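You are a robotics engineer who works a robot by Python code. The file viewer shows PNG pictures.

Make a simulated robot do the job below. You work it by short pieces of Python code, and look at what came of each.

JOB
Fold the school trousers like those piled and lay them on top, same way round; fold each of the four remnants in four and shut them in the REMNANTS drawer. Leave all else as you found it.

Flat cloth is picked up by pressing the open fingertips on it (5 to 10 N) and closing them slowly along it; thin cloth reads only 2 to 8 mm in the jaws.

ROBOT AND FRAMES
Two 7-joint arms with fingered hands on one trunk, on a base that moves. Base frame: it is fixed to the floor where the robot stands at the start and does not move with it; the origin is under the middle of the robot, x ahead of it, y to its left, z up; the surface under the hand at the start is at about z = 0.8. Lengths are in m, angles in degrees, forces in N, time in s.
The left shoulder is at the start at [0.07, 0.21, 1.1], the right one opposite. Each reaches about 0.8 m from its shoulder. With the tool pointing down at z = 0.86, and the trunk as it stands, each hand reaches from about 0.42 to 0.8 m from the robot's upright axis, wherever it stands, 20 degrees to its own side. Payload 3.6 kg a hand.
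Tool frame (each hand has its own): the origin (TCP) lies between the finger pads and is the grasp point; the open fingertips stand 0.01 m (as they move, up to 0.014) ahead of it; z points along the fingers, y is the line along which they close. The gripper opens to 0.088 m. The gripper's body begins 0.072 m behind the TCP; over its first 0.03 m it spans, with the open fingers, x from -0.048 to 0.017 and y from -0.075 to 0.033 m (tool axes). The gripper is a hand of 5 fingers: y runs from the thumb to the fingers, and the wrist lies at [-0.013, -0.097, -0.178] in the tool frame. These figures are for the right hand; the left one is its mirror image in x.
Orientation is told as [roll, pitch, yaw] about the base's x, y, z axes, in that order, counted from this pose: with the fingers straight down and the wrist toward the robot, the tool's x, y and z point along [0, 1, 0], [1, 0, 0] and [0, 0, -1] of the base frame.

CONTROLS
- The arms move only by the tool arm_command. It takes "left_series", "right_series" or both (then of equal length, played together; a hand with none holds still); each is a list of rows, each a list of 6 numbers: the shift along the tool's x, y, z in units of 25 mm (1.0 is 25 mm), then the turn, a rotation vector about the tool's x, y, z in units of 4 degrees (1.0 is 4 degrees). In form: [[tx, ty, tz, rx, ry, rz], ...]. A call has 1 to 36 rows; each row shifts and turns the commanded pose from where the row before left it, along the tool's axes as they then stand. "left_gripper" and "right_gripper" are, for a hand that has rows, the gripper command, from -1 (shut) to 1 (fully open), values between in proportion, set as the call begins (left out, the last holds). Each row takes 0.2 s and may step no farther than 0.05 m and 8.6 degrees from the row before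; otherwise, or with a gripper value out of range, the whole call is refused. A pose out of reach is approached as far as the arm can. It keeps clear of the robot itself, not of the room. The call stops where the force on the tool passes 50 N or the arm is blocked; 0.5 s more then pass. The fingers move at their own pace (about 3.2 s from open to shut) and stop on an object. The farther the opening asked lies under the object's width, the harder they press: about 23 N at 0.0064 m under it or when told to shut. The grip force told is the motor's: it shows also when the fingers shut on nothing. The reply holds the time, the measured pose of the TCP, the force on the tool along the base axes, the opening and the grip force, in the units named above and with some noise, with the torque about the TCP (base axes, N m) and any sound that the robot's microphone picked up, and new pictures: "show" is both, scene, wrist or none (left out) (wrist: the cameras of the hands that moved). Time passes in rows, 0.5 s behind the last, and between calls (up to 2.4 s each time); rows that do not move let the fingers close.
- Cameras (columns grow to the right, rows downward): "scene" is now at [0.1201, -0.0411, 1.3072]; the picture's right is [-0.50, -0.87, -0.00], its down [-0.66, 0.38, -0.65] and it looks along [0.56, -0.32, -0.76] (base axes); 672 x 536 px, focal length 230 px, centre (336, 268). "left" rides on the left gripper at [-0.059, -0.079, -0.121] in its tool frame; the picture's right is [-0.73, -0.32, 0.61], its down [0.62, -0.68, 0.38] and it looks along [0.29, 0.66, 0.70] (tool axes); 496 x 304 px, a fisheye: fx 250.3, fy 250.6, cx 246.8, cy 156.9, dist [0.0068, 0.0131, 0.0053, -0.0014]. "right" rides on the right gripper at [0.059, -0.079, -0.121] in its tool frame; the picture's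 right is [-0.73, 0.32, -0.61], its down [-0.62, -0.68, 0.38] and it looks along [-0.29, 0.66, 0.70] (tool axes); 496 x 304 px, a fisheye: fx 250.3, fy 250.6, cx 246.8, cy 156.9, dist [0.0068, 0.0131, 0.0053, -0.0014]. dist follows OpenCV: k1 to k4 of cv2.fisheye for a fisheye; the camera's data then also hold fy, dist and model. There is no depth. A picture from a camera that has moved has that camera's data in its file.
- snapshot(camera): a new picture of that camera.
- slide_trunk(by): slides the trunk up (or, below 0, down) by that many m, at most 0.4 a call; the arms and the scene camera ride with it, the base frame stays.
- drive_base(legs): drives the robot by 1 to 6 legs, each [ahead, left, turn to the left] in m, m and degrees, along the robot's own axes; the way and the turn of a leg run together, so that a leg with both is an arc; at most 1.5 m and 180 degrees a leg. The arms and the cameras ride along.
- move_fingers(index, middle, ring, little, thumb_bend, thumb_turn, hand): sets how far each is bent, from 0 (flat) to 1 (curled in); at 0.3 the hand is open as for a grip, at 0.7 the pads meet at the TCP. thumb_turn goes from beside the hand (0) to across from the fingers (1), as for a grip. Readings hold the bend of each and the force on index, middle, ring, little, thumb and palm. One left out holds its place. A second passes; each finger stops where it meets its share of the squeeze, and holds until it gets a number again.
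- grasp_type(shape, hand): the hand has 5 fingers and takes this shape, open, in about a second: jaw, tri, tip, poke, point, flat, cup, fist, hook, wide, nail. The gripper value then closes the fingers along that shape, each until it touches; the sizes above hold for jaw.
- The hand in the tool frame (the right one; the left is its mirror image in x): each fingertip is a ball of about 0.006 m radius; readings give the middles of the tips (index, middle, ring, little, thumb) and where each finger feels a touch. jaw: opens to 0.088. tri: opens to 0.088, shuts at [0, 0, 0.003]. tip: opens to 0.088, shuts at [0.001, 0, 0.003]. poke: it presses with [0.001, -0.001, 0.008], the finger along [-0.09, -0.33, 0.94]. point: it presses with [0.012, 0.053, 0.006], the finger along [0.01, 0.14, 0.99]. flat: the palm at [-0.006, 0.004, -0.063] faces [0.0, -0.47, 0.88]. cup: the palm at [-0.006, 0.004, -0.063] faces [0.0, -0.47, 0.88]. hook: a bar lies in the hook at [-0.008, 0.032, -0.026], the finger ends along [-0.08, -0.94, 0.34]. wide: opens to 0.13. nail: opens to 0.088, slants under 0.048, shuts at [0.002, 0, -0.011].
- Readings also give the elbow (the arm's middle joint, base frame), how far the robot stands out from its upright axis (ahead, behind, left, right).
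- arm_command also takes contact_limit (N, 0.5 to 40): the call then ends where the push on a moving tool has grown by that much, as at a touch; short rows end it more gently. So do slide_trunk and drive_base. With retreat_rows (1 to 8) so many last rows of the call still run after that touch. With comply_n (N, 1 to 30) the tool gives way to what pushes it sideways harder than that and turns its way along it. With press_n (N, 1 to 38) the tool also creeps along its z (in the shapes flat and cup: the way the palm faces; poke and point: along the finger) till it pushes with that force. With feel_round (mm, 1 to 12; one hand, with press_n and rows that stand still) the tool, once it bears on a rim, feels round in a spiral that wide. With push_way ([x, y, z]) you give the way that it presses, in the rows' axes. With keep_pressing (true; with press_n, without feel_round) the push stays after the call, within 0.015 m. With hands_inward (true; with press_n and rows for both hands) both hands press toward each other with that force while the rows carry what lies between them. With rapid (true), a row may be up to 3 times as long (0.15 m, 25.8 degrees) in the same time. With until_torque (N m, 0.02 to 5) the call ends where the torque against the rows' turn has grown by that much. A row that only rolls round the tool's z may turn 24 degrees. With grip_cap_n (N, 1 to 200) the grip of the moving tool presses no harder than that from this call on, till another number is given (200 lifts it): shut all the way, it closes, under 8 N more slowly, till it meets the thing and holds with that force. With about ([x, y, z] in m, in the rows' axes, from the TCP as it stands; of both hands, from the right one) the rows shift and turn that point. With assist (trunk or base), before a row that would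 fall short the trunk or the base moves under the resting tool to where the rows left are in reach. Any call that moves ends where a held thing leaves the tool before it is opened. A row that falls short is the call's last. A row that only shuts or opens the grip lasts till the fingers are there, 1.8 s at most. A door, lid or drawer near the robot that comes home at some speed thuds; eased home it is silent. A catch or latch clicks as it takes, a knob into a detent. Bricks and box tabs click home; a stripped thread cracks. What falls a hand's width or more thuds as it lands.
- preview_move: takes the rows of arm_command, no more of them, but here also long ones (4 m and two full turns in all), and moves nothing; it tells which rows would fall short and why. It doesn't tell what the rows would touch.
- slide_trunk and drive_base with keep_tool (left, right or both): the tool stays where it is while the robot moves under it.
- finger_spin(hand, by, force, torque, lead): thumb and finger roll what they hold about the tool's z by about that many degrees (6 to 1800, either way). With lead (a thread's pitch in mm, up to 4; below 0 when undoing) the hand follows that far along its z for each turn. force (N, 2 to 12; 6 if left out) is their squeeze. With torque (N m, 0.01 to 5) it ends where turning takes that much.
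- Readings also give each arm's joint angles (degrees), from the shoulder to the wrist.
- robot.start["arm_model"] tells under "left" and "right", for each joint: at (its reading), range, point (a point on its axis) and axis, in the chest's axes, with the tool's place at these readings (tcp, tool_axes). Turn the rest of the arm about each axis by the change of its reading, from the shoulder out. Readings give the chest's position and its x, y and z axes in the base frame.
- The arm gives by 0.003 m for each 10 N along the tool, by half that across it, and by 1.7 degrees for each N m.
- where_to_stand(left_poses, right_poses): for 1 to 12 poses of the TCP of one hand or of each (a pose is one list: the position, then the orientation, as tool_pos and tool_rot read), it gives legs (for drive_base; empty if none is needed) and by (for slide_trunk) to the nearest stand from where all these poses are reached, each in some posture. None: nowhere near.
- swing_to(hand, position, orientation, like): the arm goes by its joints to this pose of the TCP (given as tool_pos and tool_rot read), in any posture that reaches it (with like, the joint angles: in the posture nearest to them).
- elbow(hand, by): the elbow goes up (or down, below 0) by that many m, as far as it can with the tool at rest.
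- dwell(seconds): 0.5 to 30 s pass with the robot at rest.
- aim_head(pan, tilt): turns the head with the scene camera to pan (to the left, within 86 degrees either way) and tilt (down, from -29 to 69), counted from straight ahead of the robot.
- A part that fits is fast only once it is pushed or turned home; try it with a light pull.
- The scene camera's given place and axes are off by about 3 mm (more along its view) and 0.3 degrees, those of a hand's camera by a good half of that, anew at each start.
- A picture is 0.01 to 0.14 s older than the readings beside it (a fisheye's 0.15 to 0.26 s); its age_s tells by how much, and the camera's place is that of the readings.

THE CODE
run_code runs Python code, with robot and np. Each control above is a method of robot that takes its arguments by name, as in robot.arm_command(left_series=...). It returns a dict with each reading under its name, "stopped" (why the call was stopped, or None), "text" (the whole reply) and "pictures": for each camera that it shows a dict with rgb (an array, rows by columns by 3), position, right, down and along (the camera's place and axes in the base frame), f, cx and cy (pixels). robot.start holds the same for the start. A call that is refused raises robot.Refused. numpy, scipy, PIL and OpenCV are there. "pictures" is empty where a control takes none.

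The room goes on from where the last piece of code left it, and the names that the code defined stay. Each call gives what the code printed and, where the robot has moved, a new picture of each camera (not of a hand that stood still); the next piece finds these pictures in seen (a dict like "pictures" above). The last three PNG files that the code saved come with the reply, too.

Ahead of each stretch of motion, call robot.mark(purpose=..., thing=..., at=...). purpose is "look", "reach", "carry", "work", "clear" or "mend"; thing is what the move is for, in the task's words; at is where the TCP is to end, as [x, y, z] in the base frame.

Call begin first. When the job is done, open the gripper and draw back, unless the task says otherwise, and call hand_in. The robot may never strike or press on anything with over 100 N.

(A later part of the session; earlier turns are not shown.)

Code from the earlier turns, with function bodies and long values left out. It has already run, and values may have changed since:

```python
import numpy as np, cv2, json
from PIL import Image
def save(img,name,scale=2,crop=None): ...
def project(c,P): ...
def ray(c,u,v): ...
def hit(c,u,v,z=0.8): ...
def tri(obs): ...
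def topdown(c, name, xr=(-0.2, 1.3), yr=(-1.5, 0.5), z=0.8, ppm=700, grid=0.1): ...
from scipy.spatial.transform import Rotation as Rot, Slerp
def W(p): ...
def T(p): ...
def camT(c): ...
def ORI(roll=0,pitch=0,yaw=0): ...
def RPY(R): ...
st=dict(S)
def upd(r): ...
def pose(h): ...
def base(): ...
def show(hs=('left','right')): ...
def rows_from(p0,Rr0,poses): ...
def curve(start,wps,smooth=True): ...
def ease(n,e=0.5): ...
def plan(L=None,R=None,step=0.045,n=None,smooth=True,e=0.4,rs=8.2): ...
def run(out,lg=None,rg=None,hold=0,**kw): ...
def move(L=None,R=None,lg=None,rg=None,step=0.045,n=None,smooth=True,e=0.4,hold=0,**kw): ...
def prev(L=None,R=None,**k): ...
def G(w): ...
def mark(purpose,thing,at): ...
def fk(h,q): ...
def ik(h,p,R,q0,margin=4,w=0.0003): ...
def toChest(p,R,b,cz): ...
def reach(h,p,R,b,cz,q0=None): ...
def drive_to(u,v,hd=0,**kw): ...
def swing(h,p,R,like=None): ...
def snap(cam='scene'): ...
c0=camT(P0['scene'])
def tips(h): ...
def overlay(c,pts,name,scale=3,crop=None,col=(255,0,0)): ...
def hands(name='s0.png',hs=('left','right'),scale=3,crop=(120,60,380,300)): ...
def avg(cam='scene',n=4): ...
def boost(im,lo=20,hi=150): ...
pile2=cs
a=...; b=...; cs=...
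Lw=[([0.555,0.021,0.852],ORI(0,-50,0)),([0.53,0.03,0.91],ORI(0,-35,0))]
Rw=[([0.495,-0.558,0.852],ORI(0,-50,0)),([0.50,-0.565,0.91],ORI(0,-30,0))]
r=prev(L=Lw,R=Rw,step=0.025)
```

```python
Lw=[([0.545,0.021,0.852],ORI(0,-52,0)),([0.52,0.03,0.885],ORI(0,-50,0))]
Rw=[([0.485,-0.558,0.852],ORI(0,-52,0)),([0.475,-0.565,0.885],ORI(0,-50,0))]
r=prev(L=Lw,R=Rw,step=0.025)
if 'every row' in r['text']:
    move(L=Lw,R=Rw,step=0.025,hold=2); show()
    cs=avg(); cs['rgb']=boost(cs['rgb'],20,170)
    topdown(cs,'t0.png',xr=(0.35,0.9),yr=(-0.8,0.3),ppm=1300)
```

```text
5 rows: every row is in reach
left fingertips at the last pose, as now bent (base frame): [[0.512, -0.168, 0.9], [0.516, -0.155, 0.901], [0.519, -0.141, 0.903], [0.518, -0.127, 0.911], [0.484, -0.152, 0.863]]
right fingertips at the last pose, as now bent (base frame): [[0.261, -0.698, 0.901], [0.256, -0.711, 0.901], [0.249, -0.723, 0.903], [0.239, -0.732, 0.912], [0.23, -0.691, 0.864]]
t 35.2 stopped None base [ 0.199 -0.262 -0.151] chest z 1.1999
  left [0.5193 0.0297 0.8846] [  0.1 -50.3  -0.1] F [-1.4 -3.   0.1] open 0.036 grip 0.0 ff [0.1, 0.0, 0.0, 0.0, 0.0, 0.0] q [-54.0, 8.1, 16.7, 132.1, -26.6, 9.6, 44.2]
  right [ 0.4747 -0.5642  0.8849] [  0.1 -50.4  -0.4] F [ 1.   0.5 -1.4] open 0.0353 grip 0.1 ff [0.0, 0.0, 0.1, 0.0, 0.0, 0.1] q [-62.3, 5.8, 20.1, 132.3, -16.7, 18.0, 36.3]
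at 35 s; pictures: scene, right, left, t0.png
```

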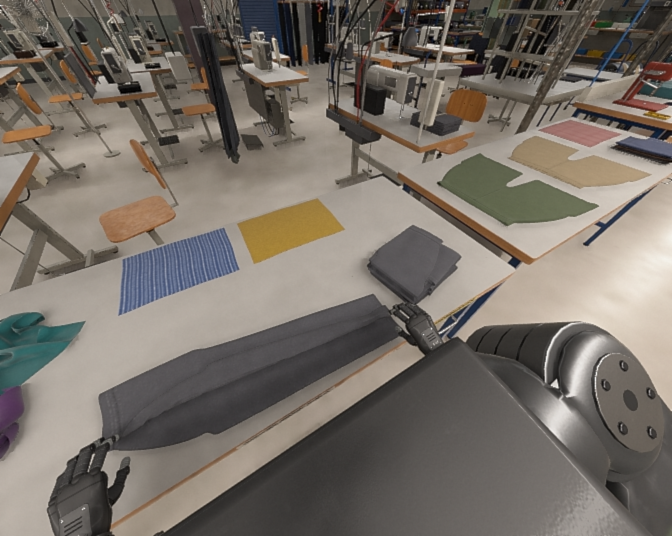

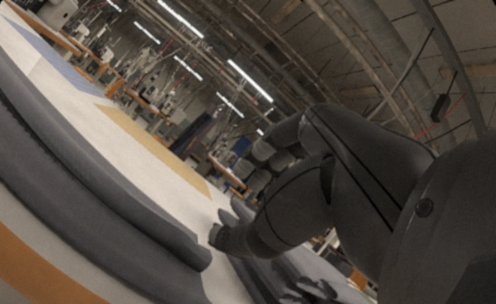

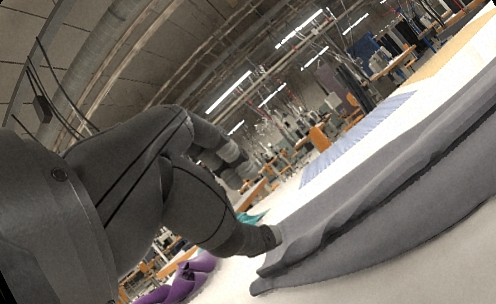

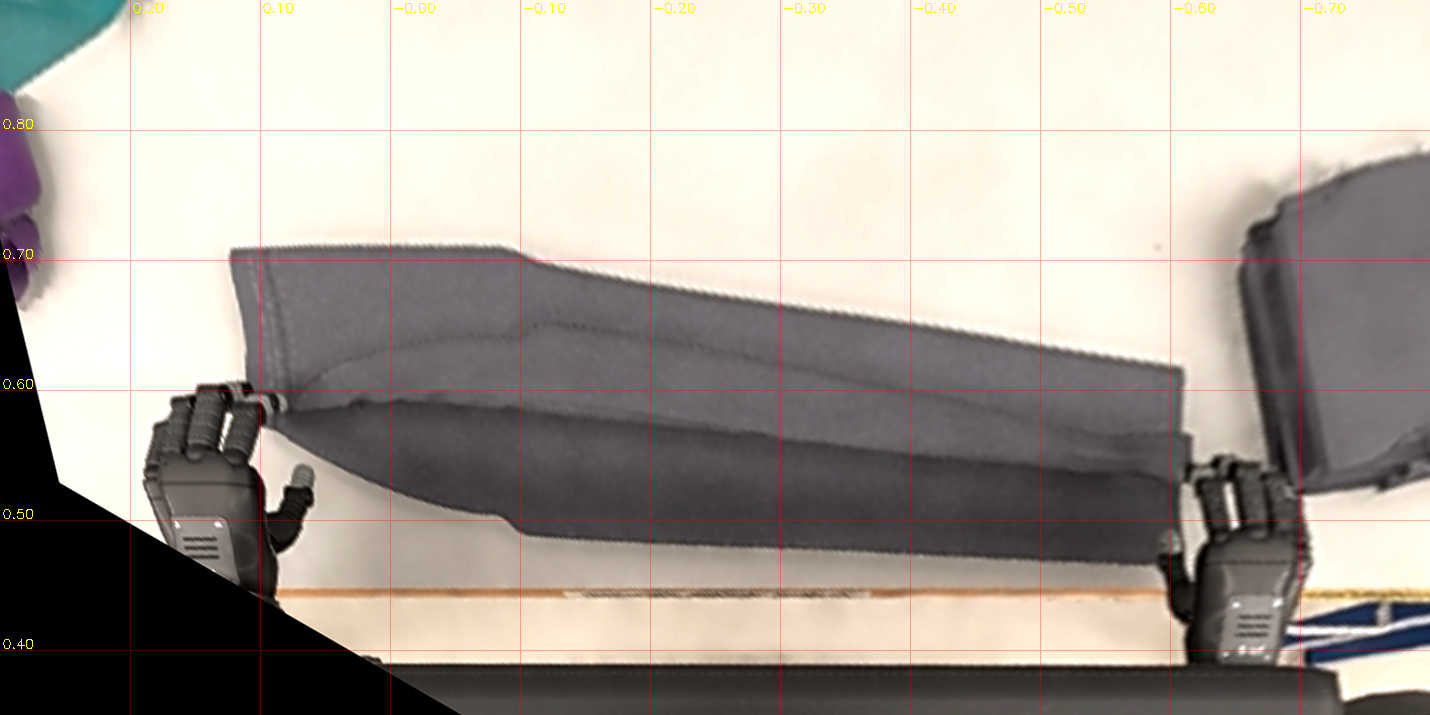

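```python
mark('mend','school trousers',[0.57,-0.46,0.83])
drive_to(0.09,-0.28,0)
Lw=[([0.53,-0.05,0.90],ORI(0,-25,0)),([0.60,-0.125,0.87],ORI(0,-5,0)),([0.613,-0.14,0.835],ORI(0,0,0))]
Rw=[([0.50,-0.52,0.90],ORI(0,-25,0)),([0.555,-0.47,0.87],ORI(0,-5,0)),([0.565,-0.46,0.835],ORI(0,0,0))]
r=prev(L=Lw,R=Rw,step=0.04)
if 'every row' in r['text']:
    move(L=Lw,R=Rw,step=0.04,lg=1,rg=1,hold=1); show()
    cs=avg(); cs['rgb']=boost(cs['rgb'],20,170)
    topdown(cs,'t0.png',xr=(0.35,0.9),yr=(-0.8,0.3),ppm=1300)
    ims=[]
    for h in('left','right'):
        c=avg(h); c['rgb']=boost(c['rgb'],10,170 if h=='left' else 130); t=tips(h); g=t.copy(); g[:,2]=0.809
        ims.append(overlay(c,list(t)+list(g),None,2.4))
    Image.fromarray(np.vstack(ims)).save('s0.png')
```

```text
9 rows: every row is in reach
left fingertips at the last pose, as now bent (base frame): [[0.544, -0.363, 0.83], [0.549, -0.35, 0.831], [0.554, -0.337, 0.834], [0.561, -0.325, 0.844], [0.5, -0.341, 0.831]]
right fingertips at the last pose, as now bent (base frame): [[0.39, -0.635, 0.831], [0.385, -0.648, 0.831], [0.38, -0.661, 0.834], [0.378, -0.673, 0.844], [0.342, -0.622, 0.831]]
t 40.1 stopped None base [ 0.096 -0.28  -0.151] chest z 1.1999
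  left [ 0.6141 -0.1405  0.8346] [-0.1  0.3  0. ] F [-0.   0.4  0.1] open 0.0868 grip 0.1 ff [0.0, 0.0, 0.0, 0.1, 0.0, 0.2] q [21.4, 24.6, -34.4, 106.7, 10.7, -79.8, 38.3]
  right [ 0.5662 -0.459   0.8344] [0.2 0.1 0.1] F [-0.6  0.5 -0.2] open 0.0826 grip 0.0 ff [0.1, 0.1, 0.0, 0.1, 0.0, 0.0] q [10.7, 31.4, -28.0, 118.1, 12.1, -79.6, 37.5]
at 40 s; pictures: scene, right, left, t0.png, s0.png
```

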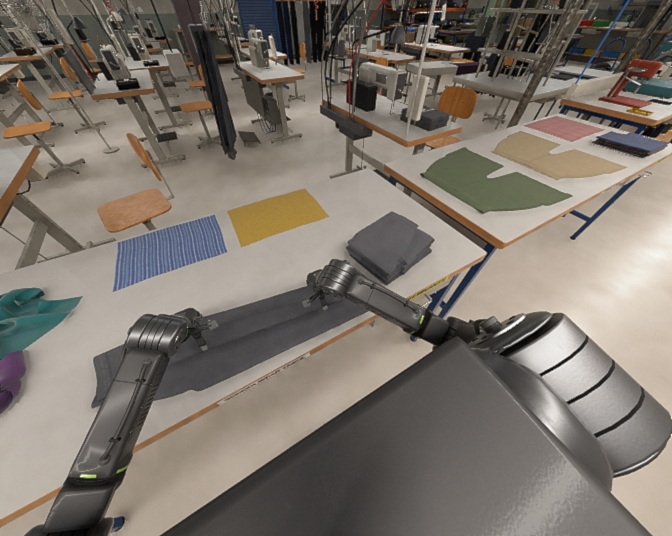

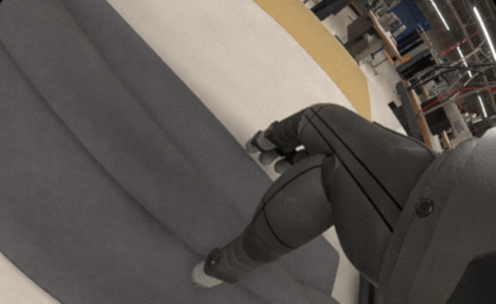

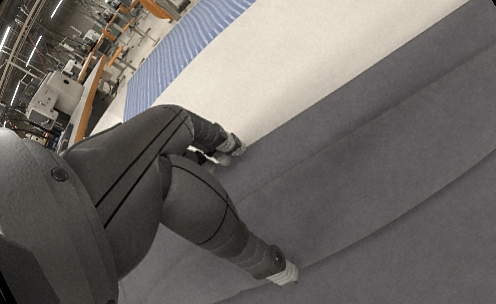

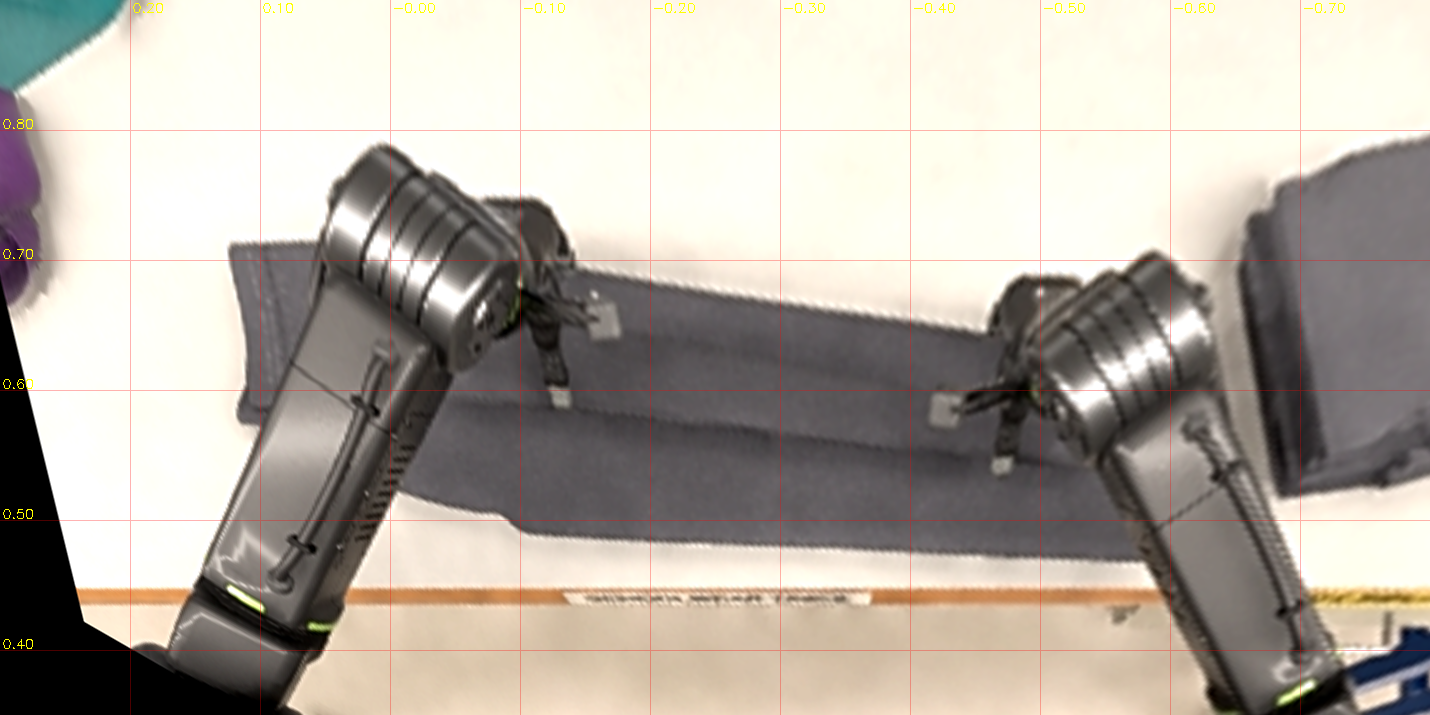

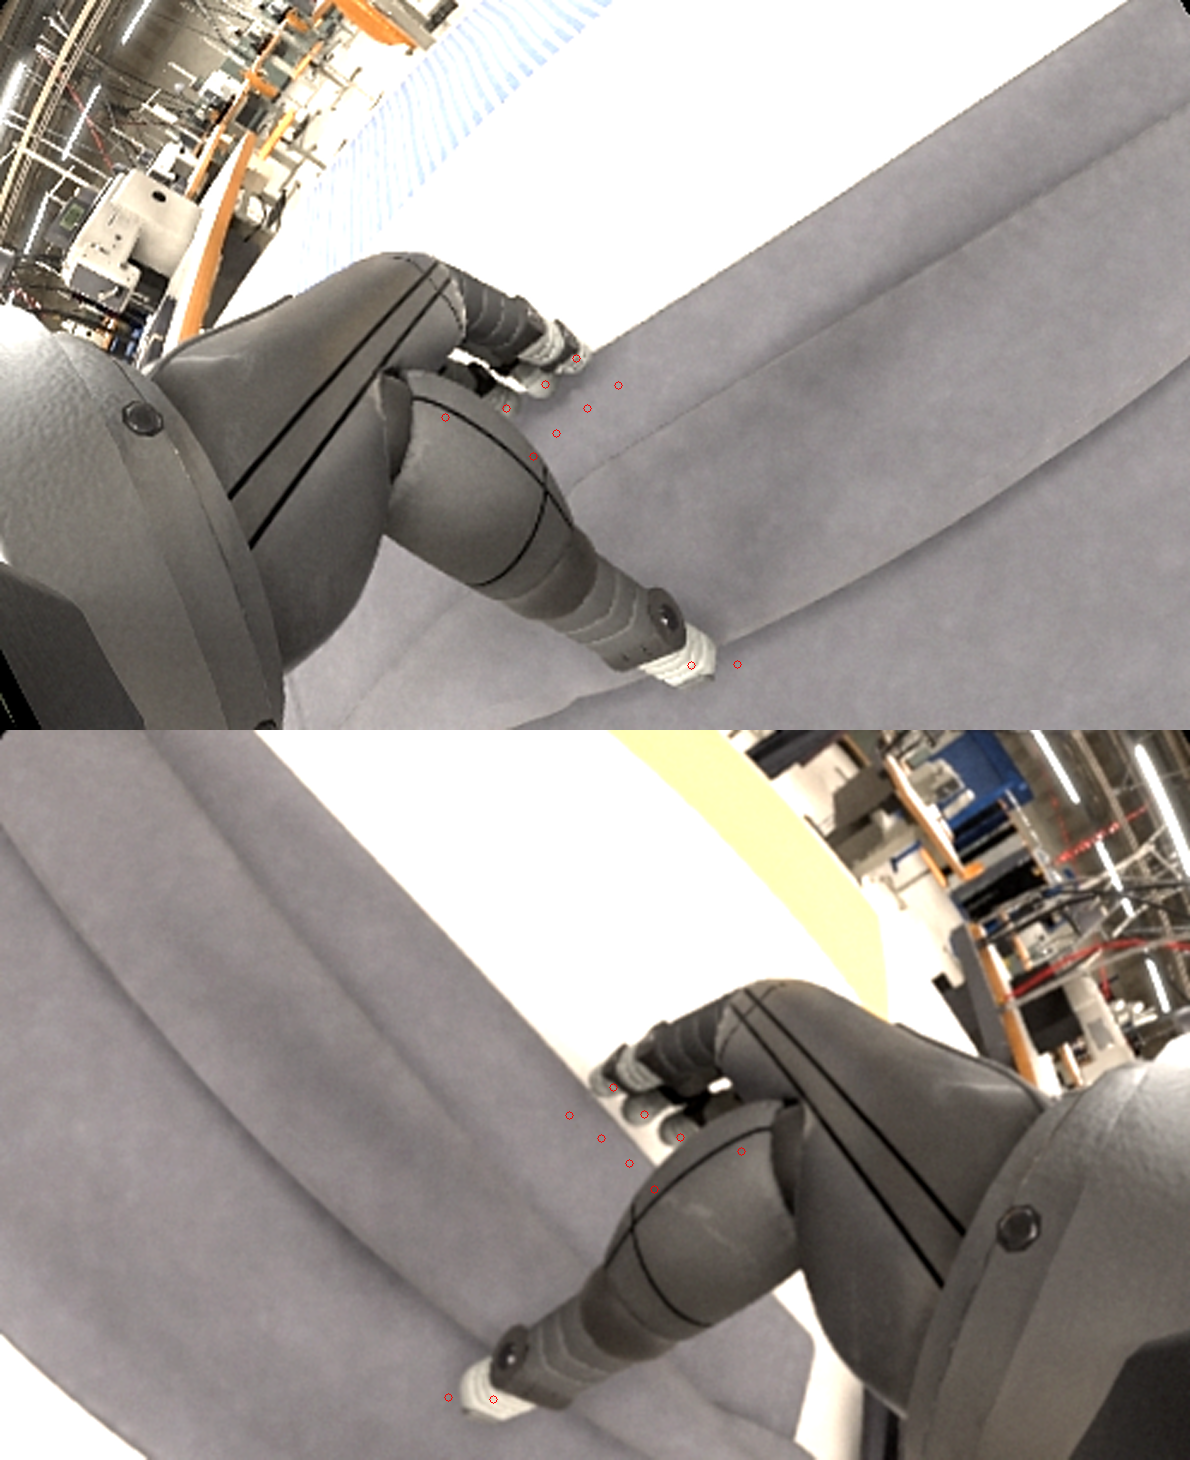

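```python
cl=avg('left')
for z in (0.808,0.814,0.82): print(z,np.round(hit(cl,700/2.4,402/2.4,z),3),np.round(hit(cl,1000/2.4,490/2.4,z),3), 0.32+(0.648-0.32)*(1.407-z)/0.607)
Lw=[([0.607,-0.14,0.8185],ORI()),([0.53,-0.13,0.8185],ORI())]
Rw=[([0.555,-0.46,0.8185],ORI()),([0.49,-0.47,0.8185],ORI())]
mark('mend','school trousers',[0.49,-0.47,0.8185])
r=prev(L=Lw,R=Rw,step=0.015,smooth=False)
if 'every row' in r['text']:
    move(L=Lw,R=Rw,step=0.015,smooth=False); show()
    cs=avg(); cs['rgb']=boost(cs['rgb'],20,170)
    topdown(cs,'t0.png',xr=(0.35,0.9),yr=(-0.8,0.3),ppm=1300)
def wrists(name='s0.png',hs=('left','right'),sc=2.4):
    ims=[]
    for h in hs:
        c=avg(h,3); c['rgb']=boost(c['rgb'],5,200 if h=='left' else 150); ims.append(overlay(c,[],None,sc))
    Image.fromarray(np.vstack(ims)).save(name)
wrists()
```

```text
0.808 [ 0.637 -0.166  0.808] [ 0.563 -0.218  0.808] 0.643677100494234
0.814 [ 0.633 -0.167  0.814] [ 0.562 -0.217  0.814] 0.6404349258649095
0.82 [ 0.629 -0.169  0.82 ] [ 0.561 -0.216  0.82 ] 0.6371927512355849
8 rows: every row is in reach
left fingertips at the last pose, as now bent (base frame): [[0.492, -0.332, 0.815], [0.499, -0.319, 0.815], [0.504, -0.305, 0.818], [0.507, -0.293, 0.834], [0.402, -0.292, 0.817]]
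right fingertips at the last pose, as now bent (base frame): [[0.338, -0.627, 0.816], [0.334, -0.64, 0.815], [0.329, -0.653, 0.818], [0.322, -0.665, 0.834], [0.244, -0.596, 0.817]]
t 42.2 stopped None base [ 0.096 -0.28  -0.151] chest z 1.1999
  left [ 0.5302 -0.1301  0.8182] [ 0.1 -0.4  0. ] F [0.6 0.1 0.1] open 0.0868 grip 0.0 ff [0.0, 0.0, 0.0, 0.0, 0.0, 0.0] q [7.0, 31.0, -33.8, 122.0, 5.0, -79.9, 43.4]
  right [ 0.4897 -0.4703  0.8185] [-0.2  0.2  0. ] F [-0.   0.4 -0.1] open 0.0826 grip 0.2 ff [0.0, 0.0, 0.0, 0.0, 0.0, 0.0] q [-4.3, 37.2, -26.0, 129.9, 7.0, -77.3, 42.2]
at 43 s; pictures: scene, right, left, t0.png, s0.png
```

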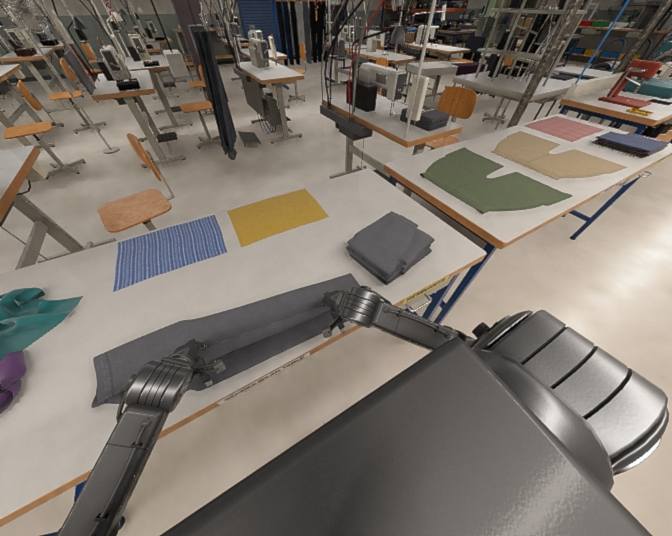

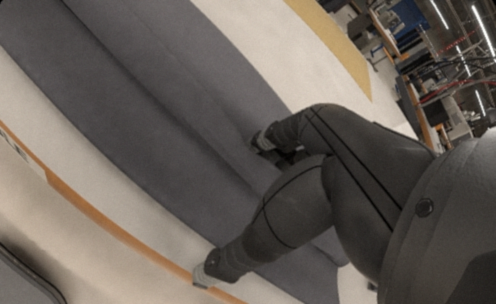

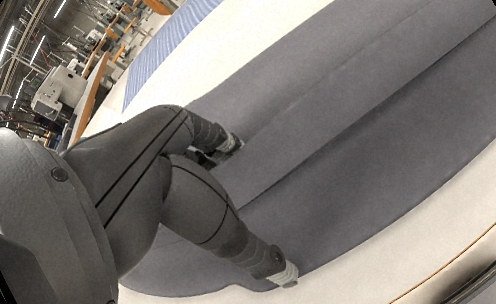

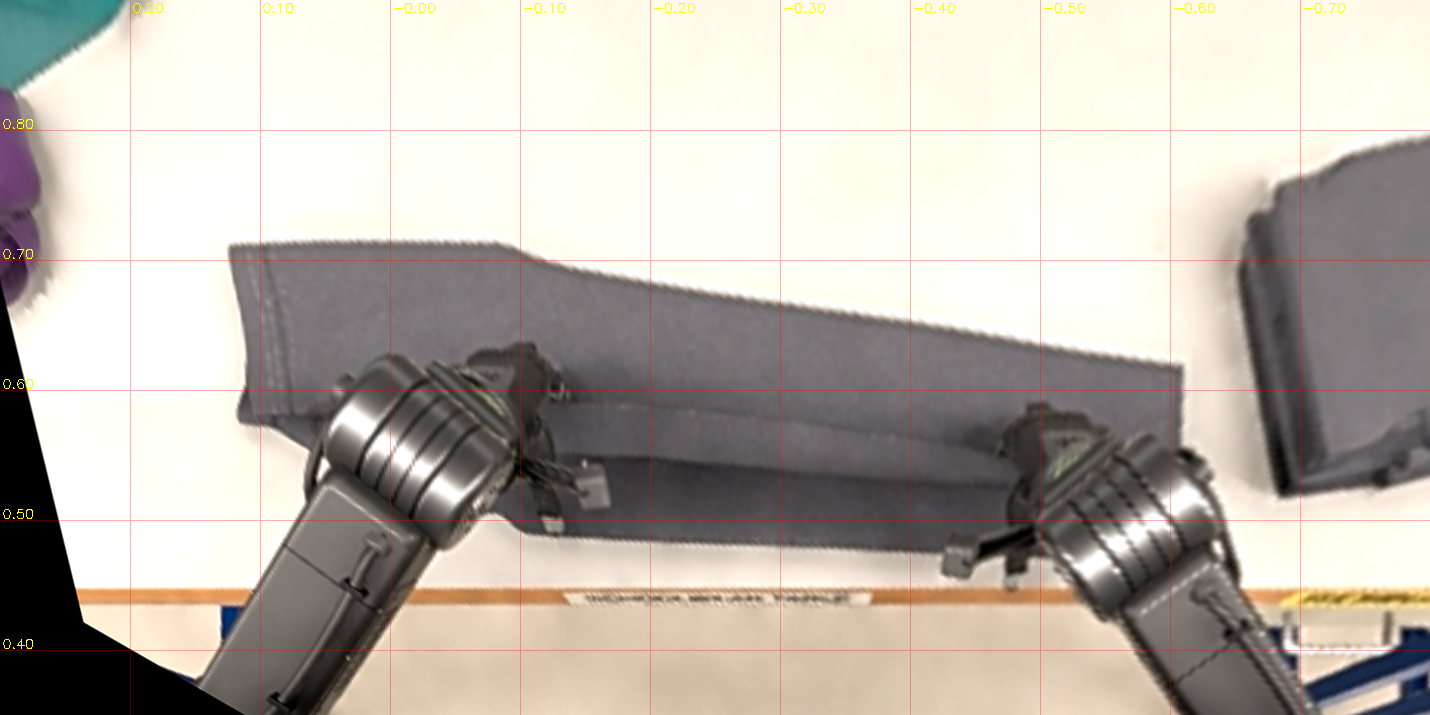

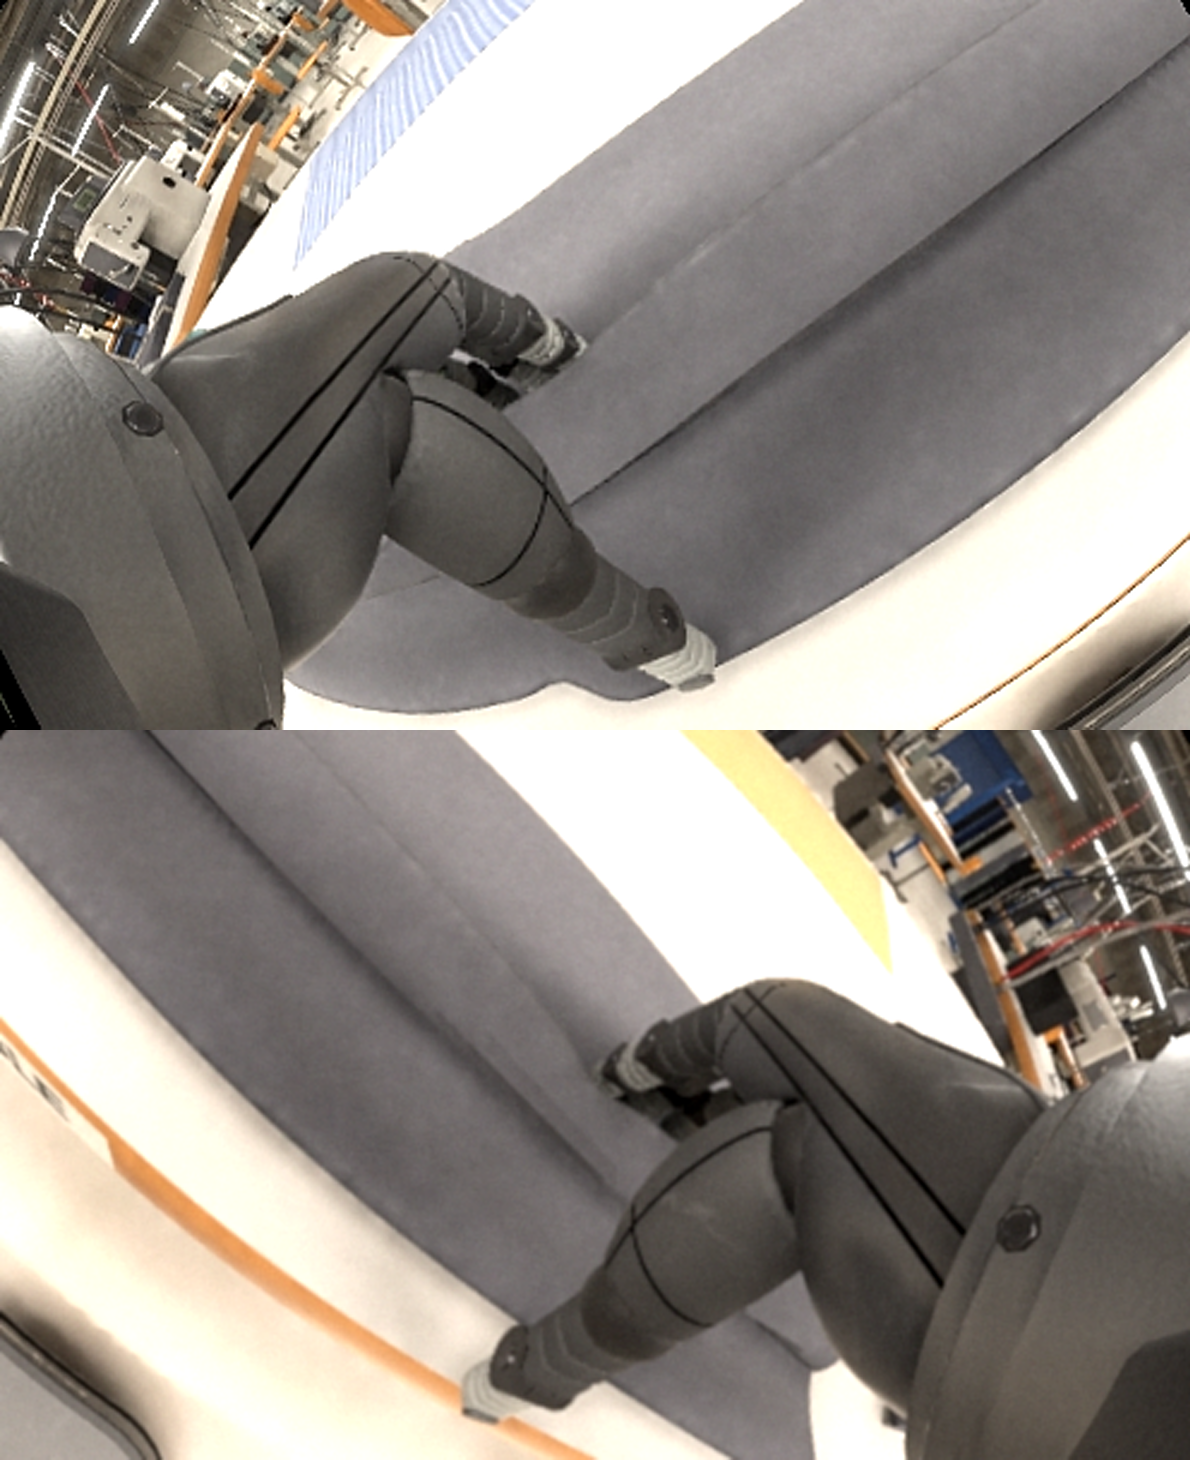

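```python
Lw=[([0.455,-0.115,0.8185],ORI()),([0.44,-0.11,0.835],ORI(0,-3,0))]
Rw=[([0.43,-0.49,0.8185],ORI()),([0.42,-0.50,0.835],ORI(0,-3,0))]
mark('mend','school trousers',[0.42,-0.50,0.835])
r=prev(L=Lw,R=Rw,step=0.018,smooth=False)
if 'every row' in r['text']:
    move(L=Lw,R=Rw,step=0.018,smooth=False,hold=1); show()
    cs=avg(); cs['rgb']=boost(cs['rgb'],20,170)
    topdown(cs,'t0.png',xr=(0.35,0.9),yr=(-0.8,0.3),ppm=1300)
    wrists()
```

```text
7 rows: every row is in reach
left fingertips at the last pose, as now bent (base frame): [[0.415, -0.281, 0.834], [0.422, -0.268, 0.834], [0.427, -0.254, 0.837], [0.429, -0.242, 0.853], [0.326, -0.241, 0.832]]
right fingertips at the last pose, as now bent (base frame): [[0.262, -0.629, 0.835], [0.258, -0.643, 0.834], [0.253, -0.656, 0.837], [0.246, -0.667, 0.853], [0.168, -0.599, 0.831]]
t 44.9 stopped None base [ 0.096 -0.28  -0.151] chest z 1.2005
  left [ 0.4398 -0.1093  0.8358] [-0.2 -2.8  0. ] F [ 0.3 -0.3 -0.3] open 0.0868 grip 0.0 ff [0.0, 0.1, 0.0, 0.0, 0.0, 0.0] q [-10.2, 41.4, -31.5, 140.2, -2.1, -79.0, 50.7]
  right [ 0.4196 -0.4999  0.8354] [ 0.1 -2.9 -0.3] F [-0.3 -0.4  0.6] open 0.0826 grip 0.1 ff [0.1, 0.1, 0.0, 0.1, 0.1, 0.0] q [-24.6, 48.0, -17.7, 143.1, 1.7, -70.0, 50.1]
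at 45 s; pictures: scene, right, left, t0.png, s0.png
```

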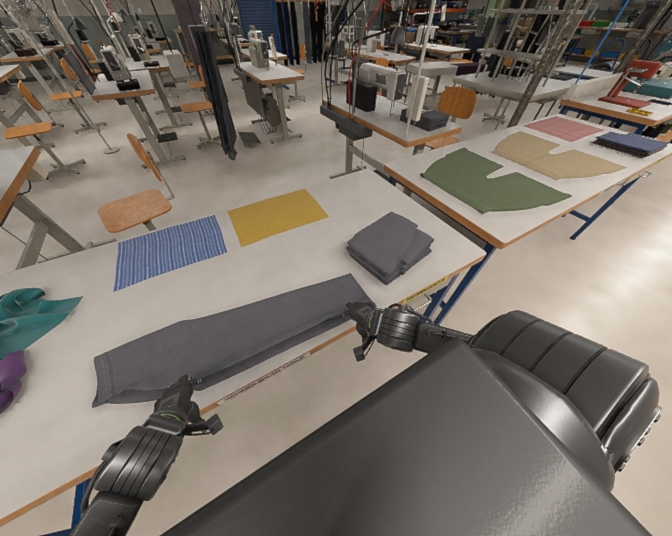

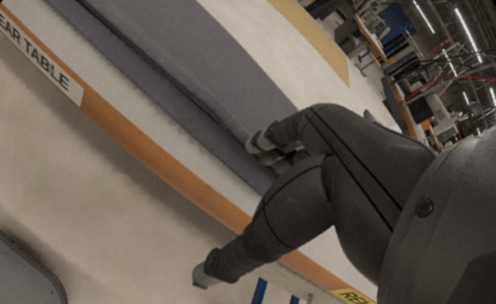

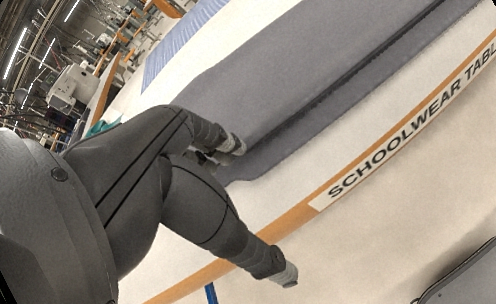

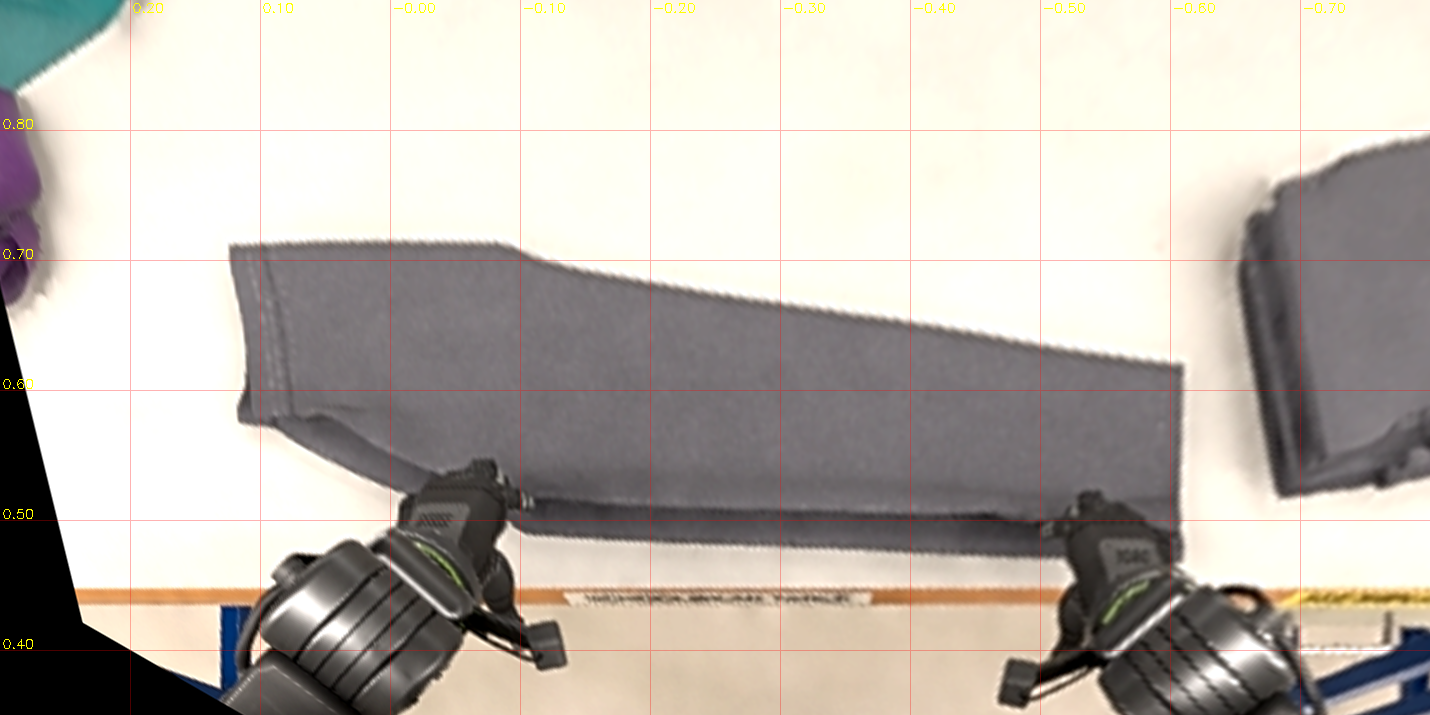

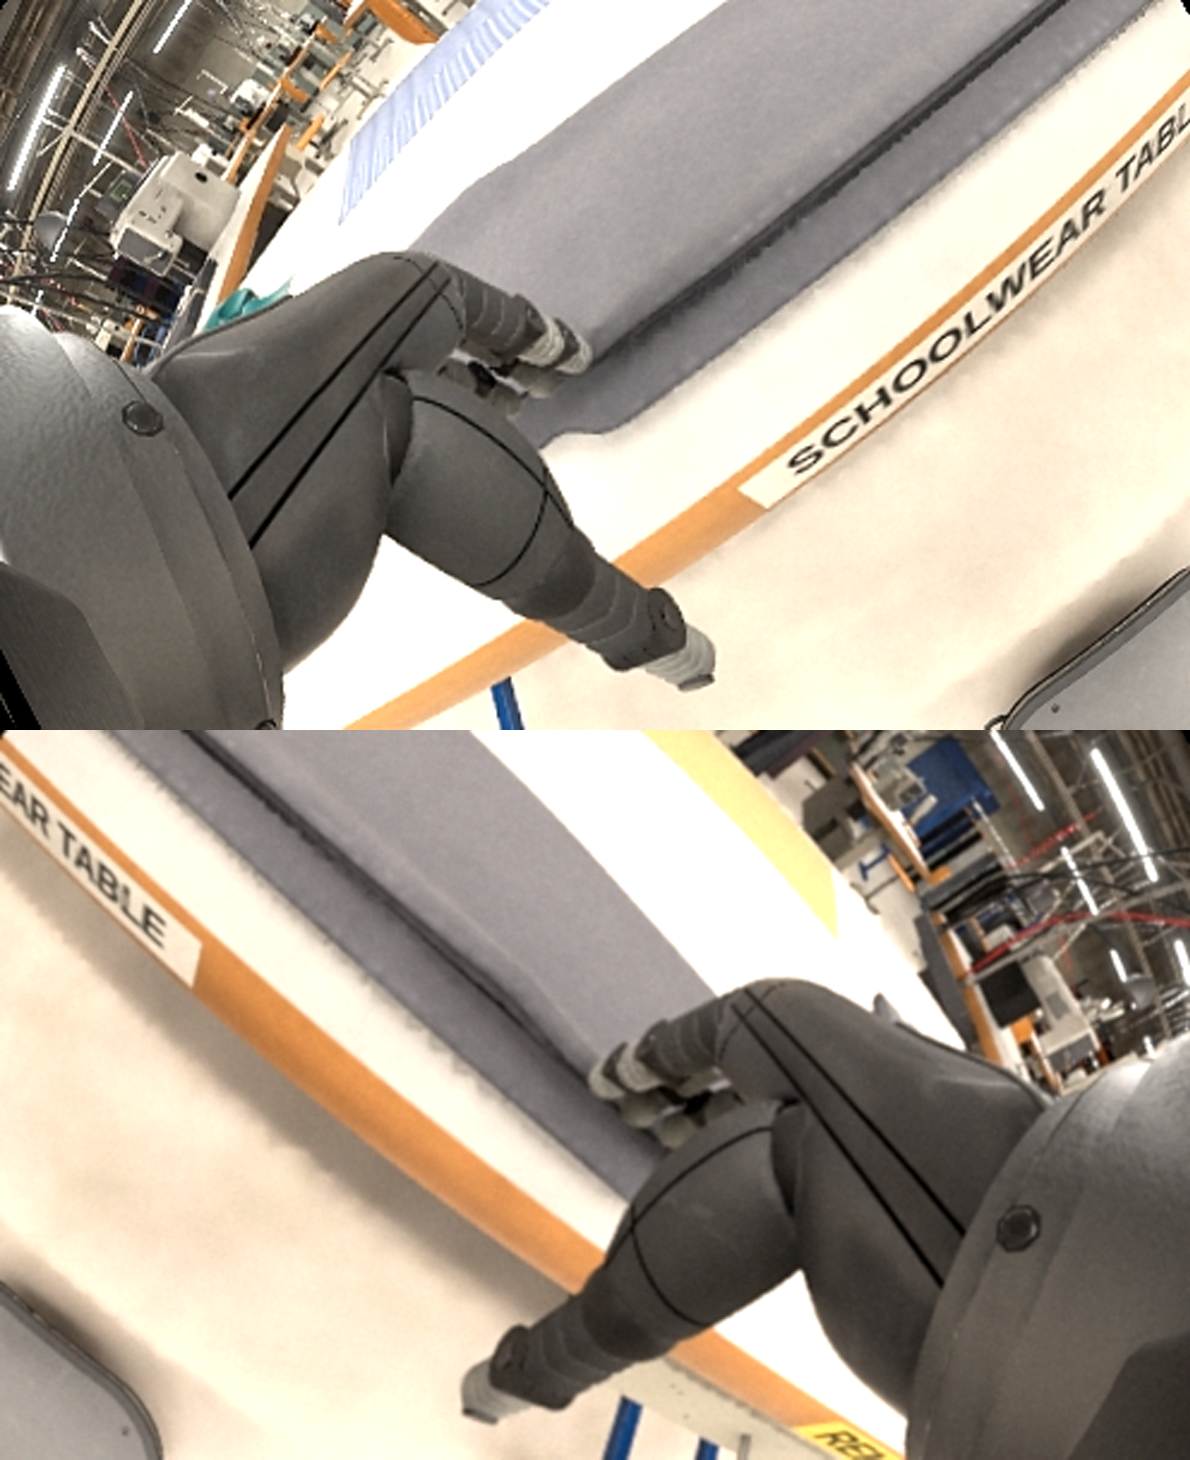

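```python
pile3=avg(n=6)
ims=[]
for c in (c0,pile2,pile3):
    d=dict(c); d['rgb']=boost(c['rgb'],40,140)
    ims.append(topdown(d,None,xr=(0.45,0.82),yr=(-0.98,-0.58),z=0.862,ppm=1400,grid=0.05))
Image.fromarray(np.hstack(ims)).save('t0.png')
save(boost(pile3['rgb'],30,140),'s0.png',12,(338,203,442,293))
save(boost(c0['rgb'],30,150),'s1.png',10,(485,180,615,260))
```

```text
at 45 s; pictures: t0.png, s0.png, s1.png
```

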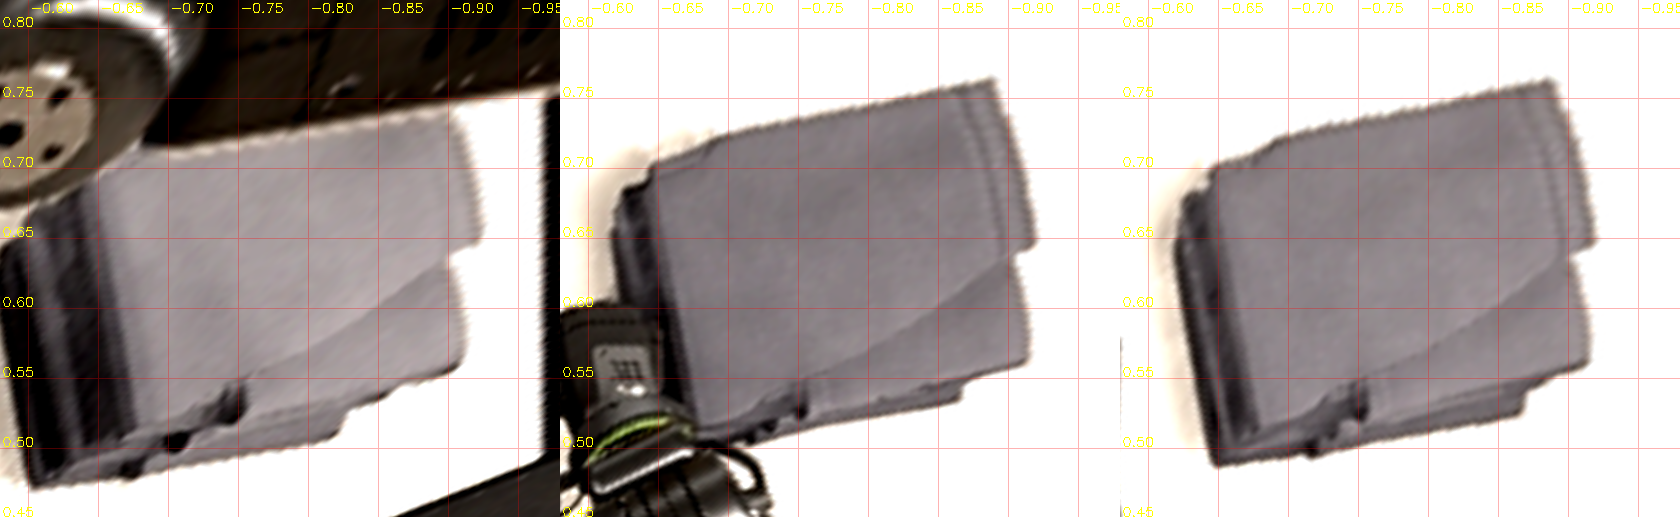

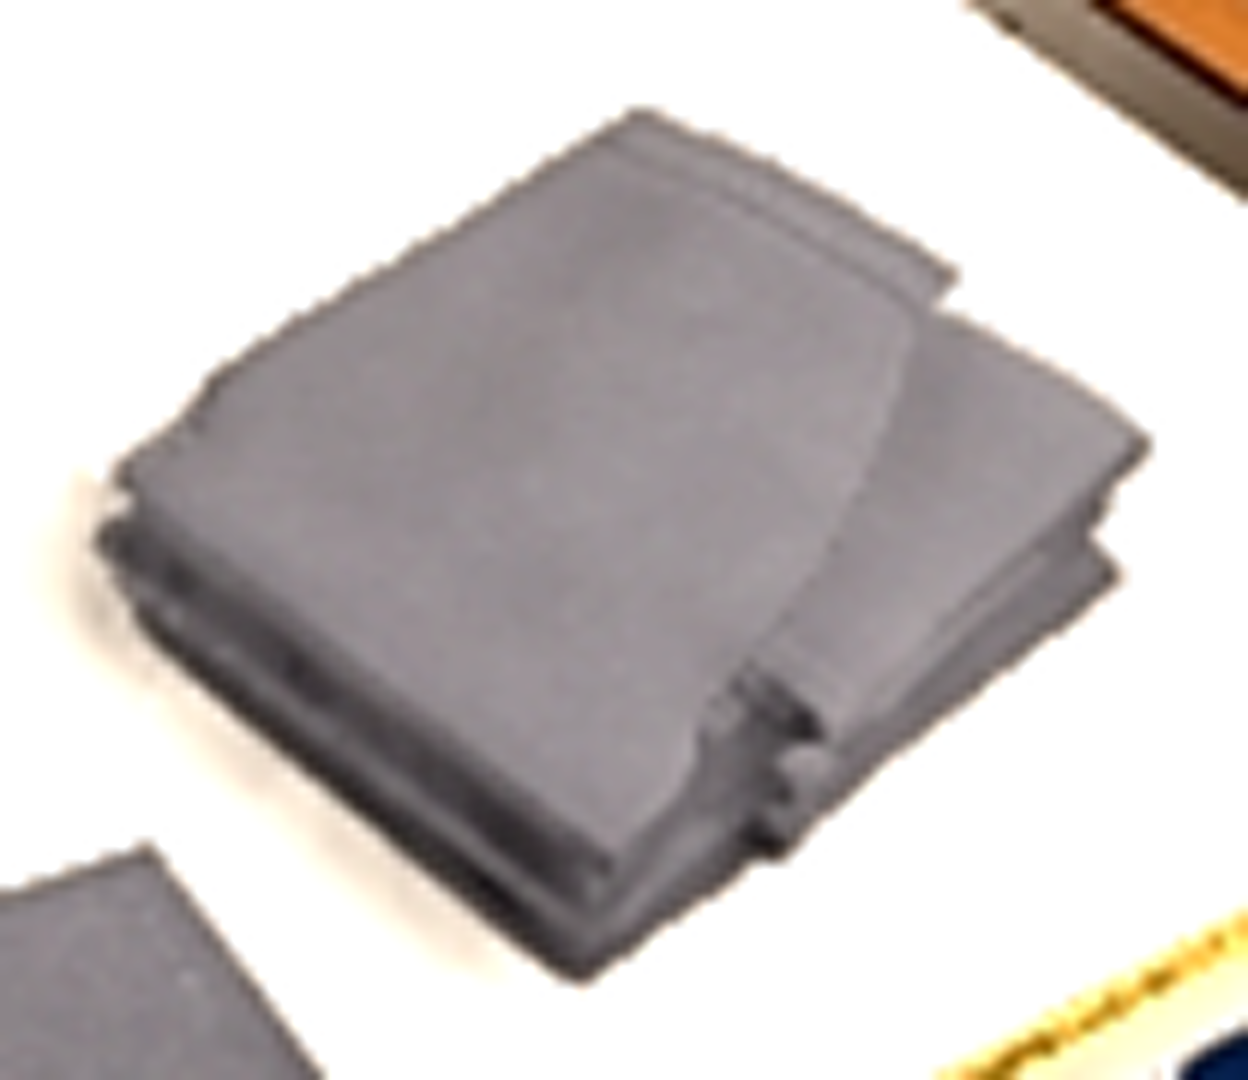

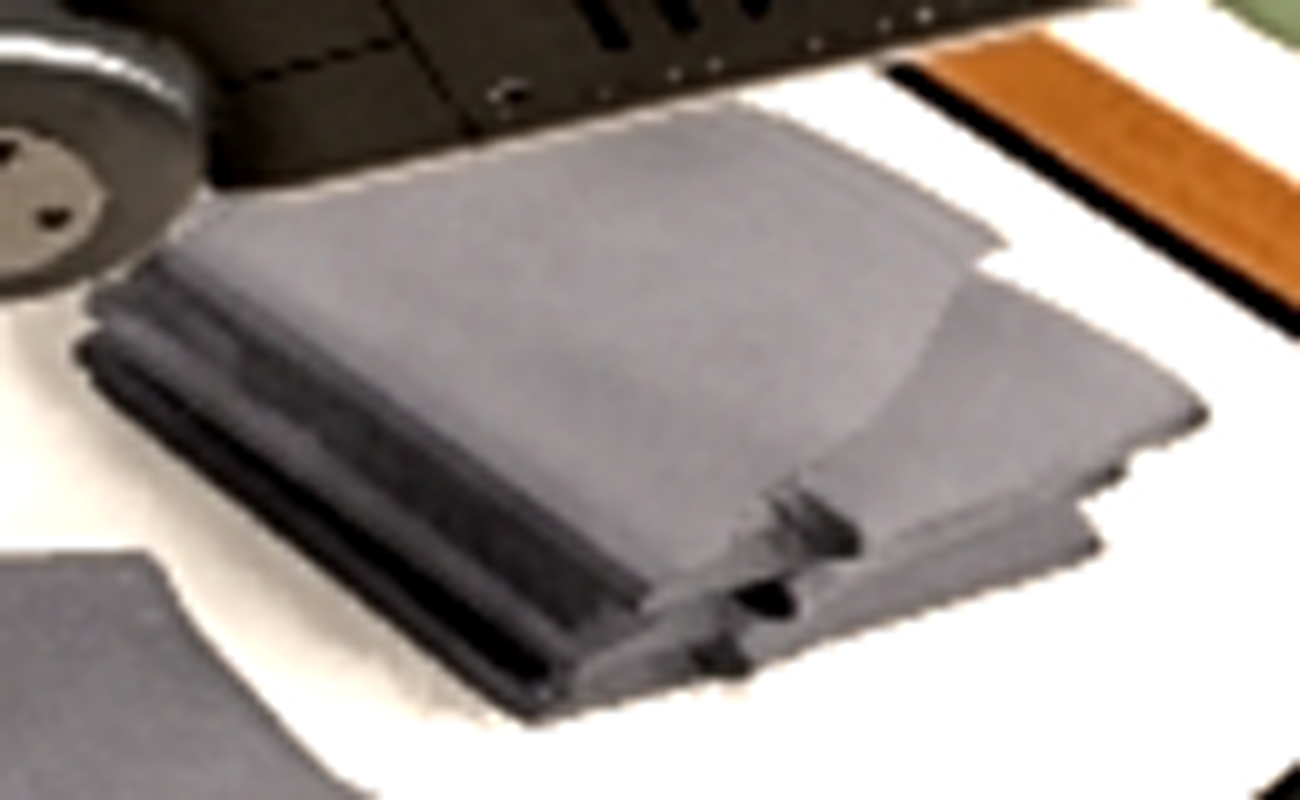

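```python
def HO(yaw=0,pitch=0,roll=0): # hand pose: pitch about the hand's own lateral axis, then yaw
    return Rot.from_euler('z',yaw,degrees=True).as_matrix()@ORI(roll,pitch,0)
b=(0.096,-0.38,0)
for p,R in (([0.54,-0.588,0.81],HO(-90)),([0.54,-0.43,0.96],HO(-90,-20)),([0.54,-0.28,0.83],HO(-90,-35)),([0.54,-0.22,0.825],HO(-90,0))):
    print(reach('left',p,R,b,1.2,st['left_joint angles']))
Lw=[([0.47,-0.15,0.89],HO(-15,-10)),([0.54,-0.36,0.89],HO(-75,-10))]
Rw=[([0.43,-0.56,0.88],HO(0,-15)),([0.43,-0.77,0.90],HO(-10,-25))]
mark('reach','school trousers',[0.54,-0.588,0.81])
r=prev(L=Lw,R=Rw)
if 'every row' in r['text']:
    move(L=Lw,R=Rw,lg=G(0.034),rg=G(0.05))
    drive_to(0.096,-0.38,0); show()
    cs=avg(); cs['rgb']=boost(cs['rgb'],20,170)
    topdown(cs,'t0.png',xr=(0.35,0.9),yr=(-1.0,0.2),ppm=1300)
    wrists(sc=2.8)
```

```text
(array([ 38., -16., -49.,  59.,  43., -68., -44.]), np.float64(0.0), array([0.26, 0.11, 0.98]))
(array([ 39.,  20., -42., 103.,  78., -70., -37.]), np.float64(0.0), array([0.27, 0.3 , 0.98]))
(array([ 20.,  34., -31.,  84., 111., -69., -87.]), np.float64(0.0), array([0.18, 0.37, 0.96]))
(array([ 30.,  43., -43.,  97.,  82., -72., -59.]), np.float64(0.0), array([0.21, 0.41, 1.01]))
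12 rows: right hand would fall short: row 1, 2, 3 (row 1: joint 4 at its end (1 is at the shoulder); short by 0.007 m and 1.0 degrees; another posture of the arm reaches the last pose; with assist the robot looks for a place from which the rows are in reach)
left fingertips at the last pose, as now bent (base frame): [[0.366, -0.576, 0.894], [0.38, -0.58, 0.894], [0.395, -0.581, 0.897], [0.407, -0.577, 0.912], [0.381, -0.48, 0.879]]
right fingertips at the last pose, as now bent (base frame): [[0.17, -0.891, 0.919], [0.164, -0.904, 0.919], [0.155, -0.915, 0.921], [0.141, -0.922, 0.935], [0.09, -0.85, 0.878]]
at 45 s; pictures: scene
```

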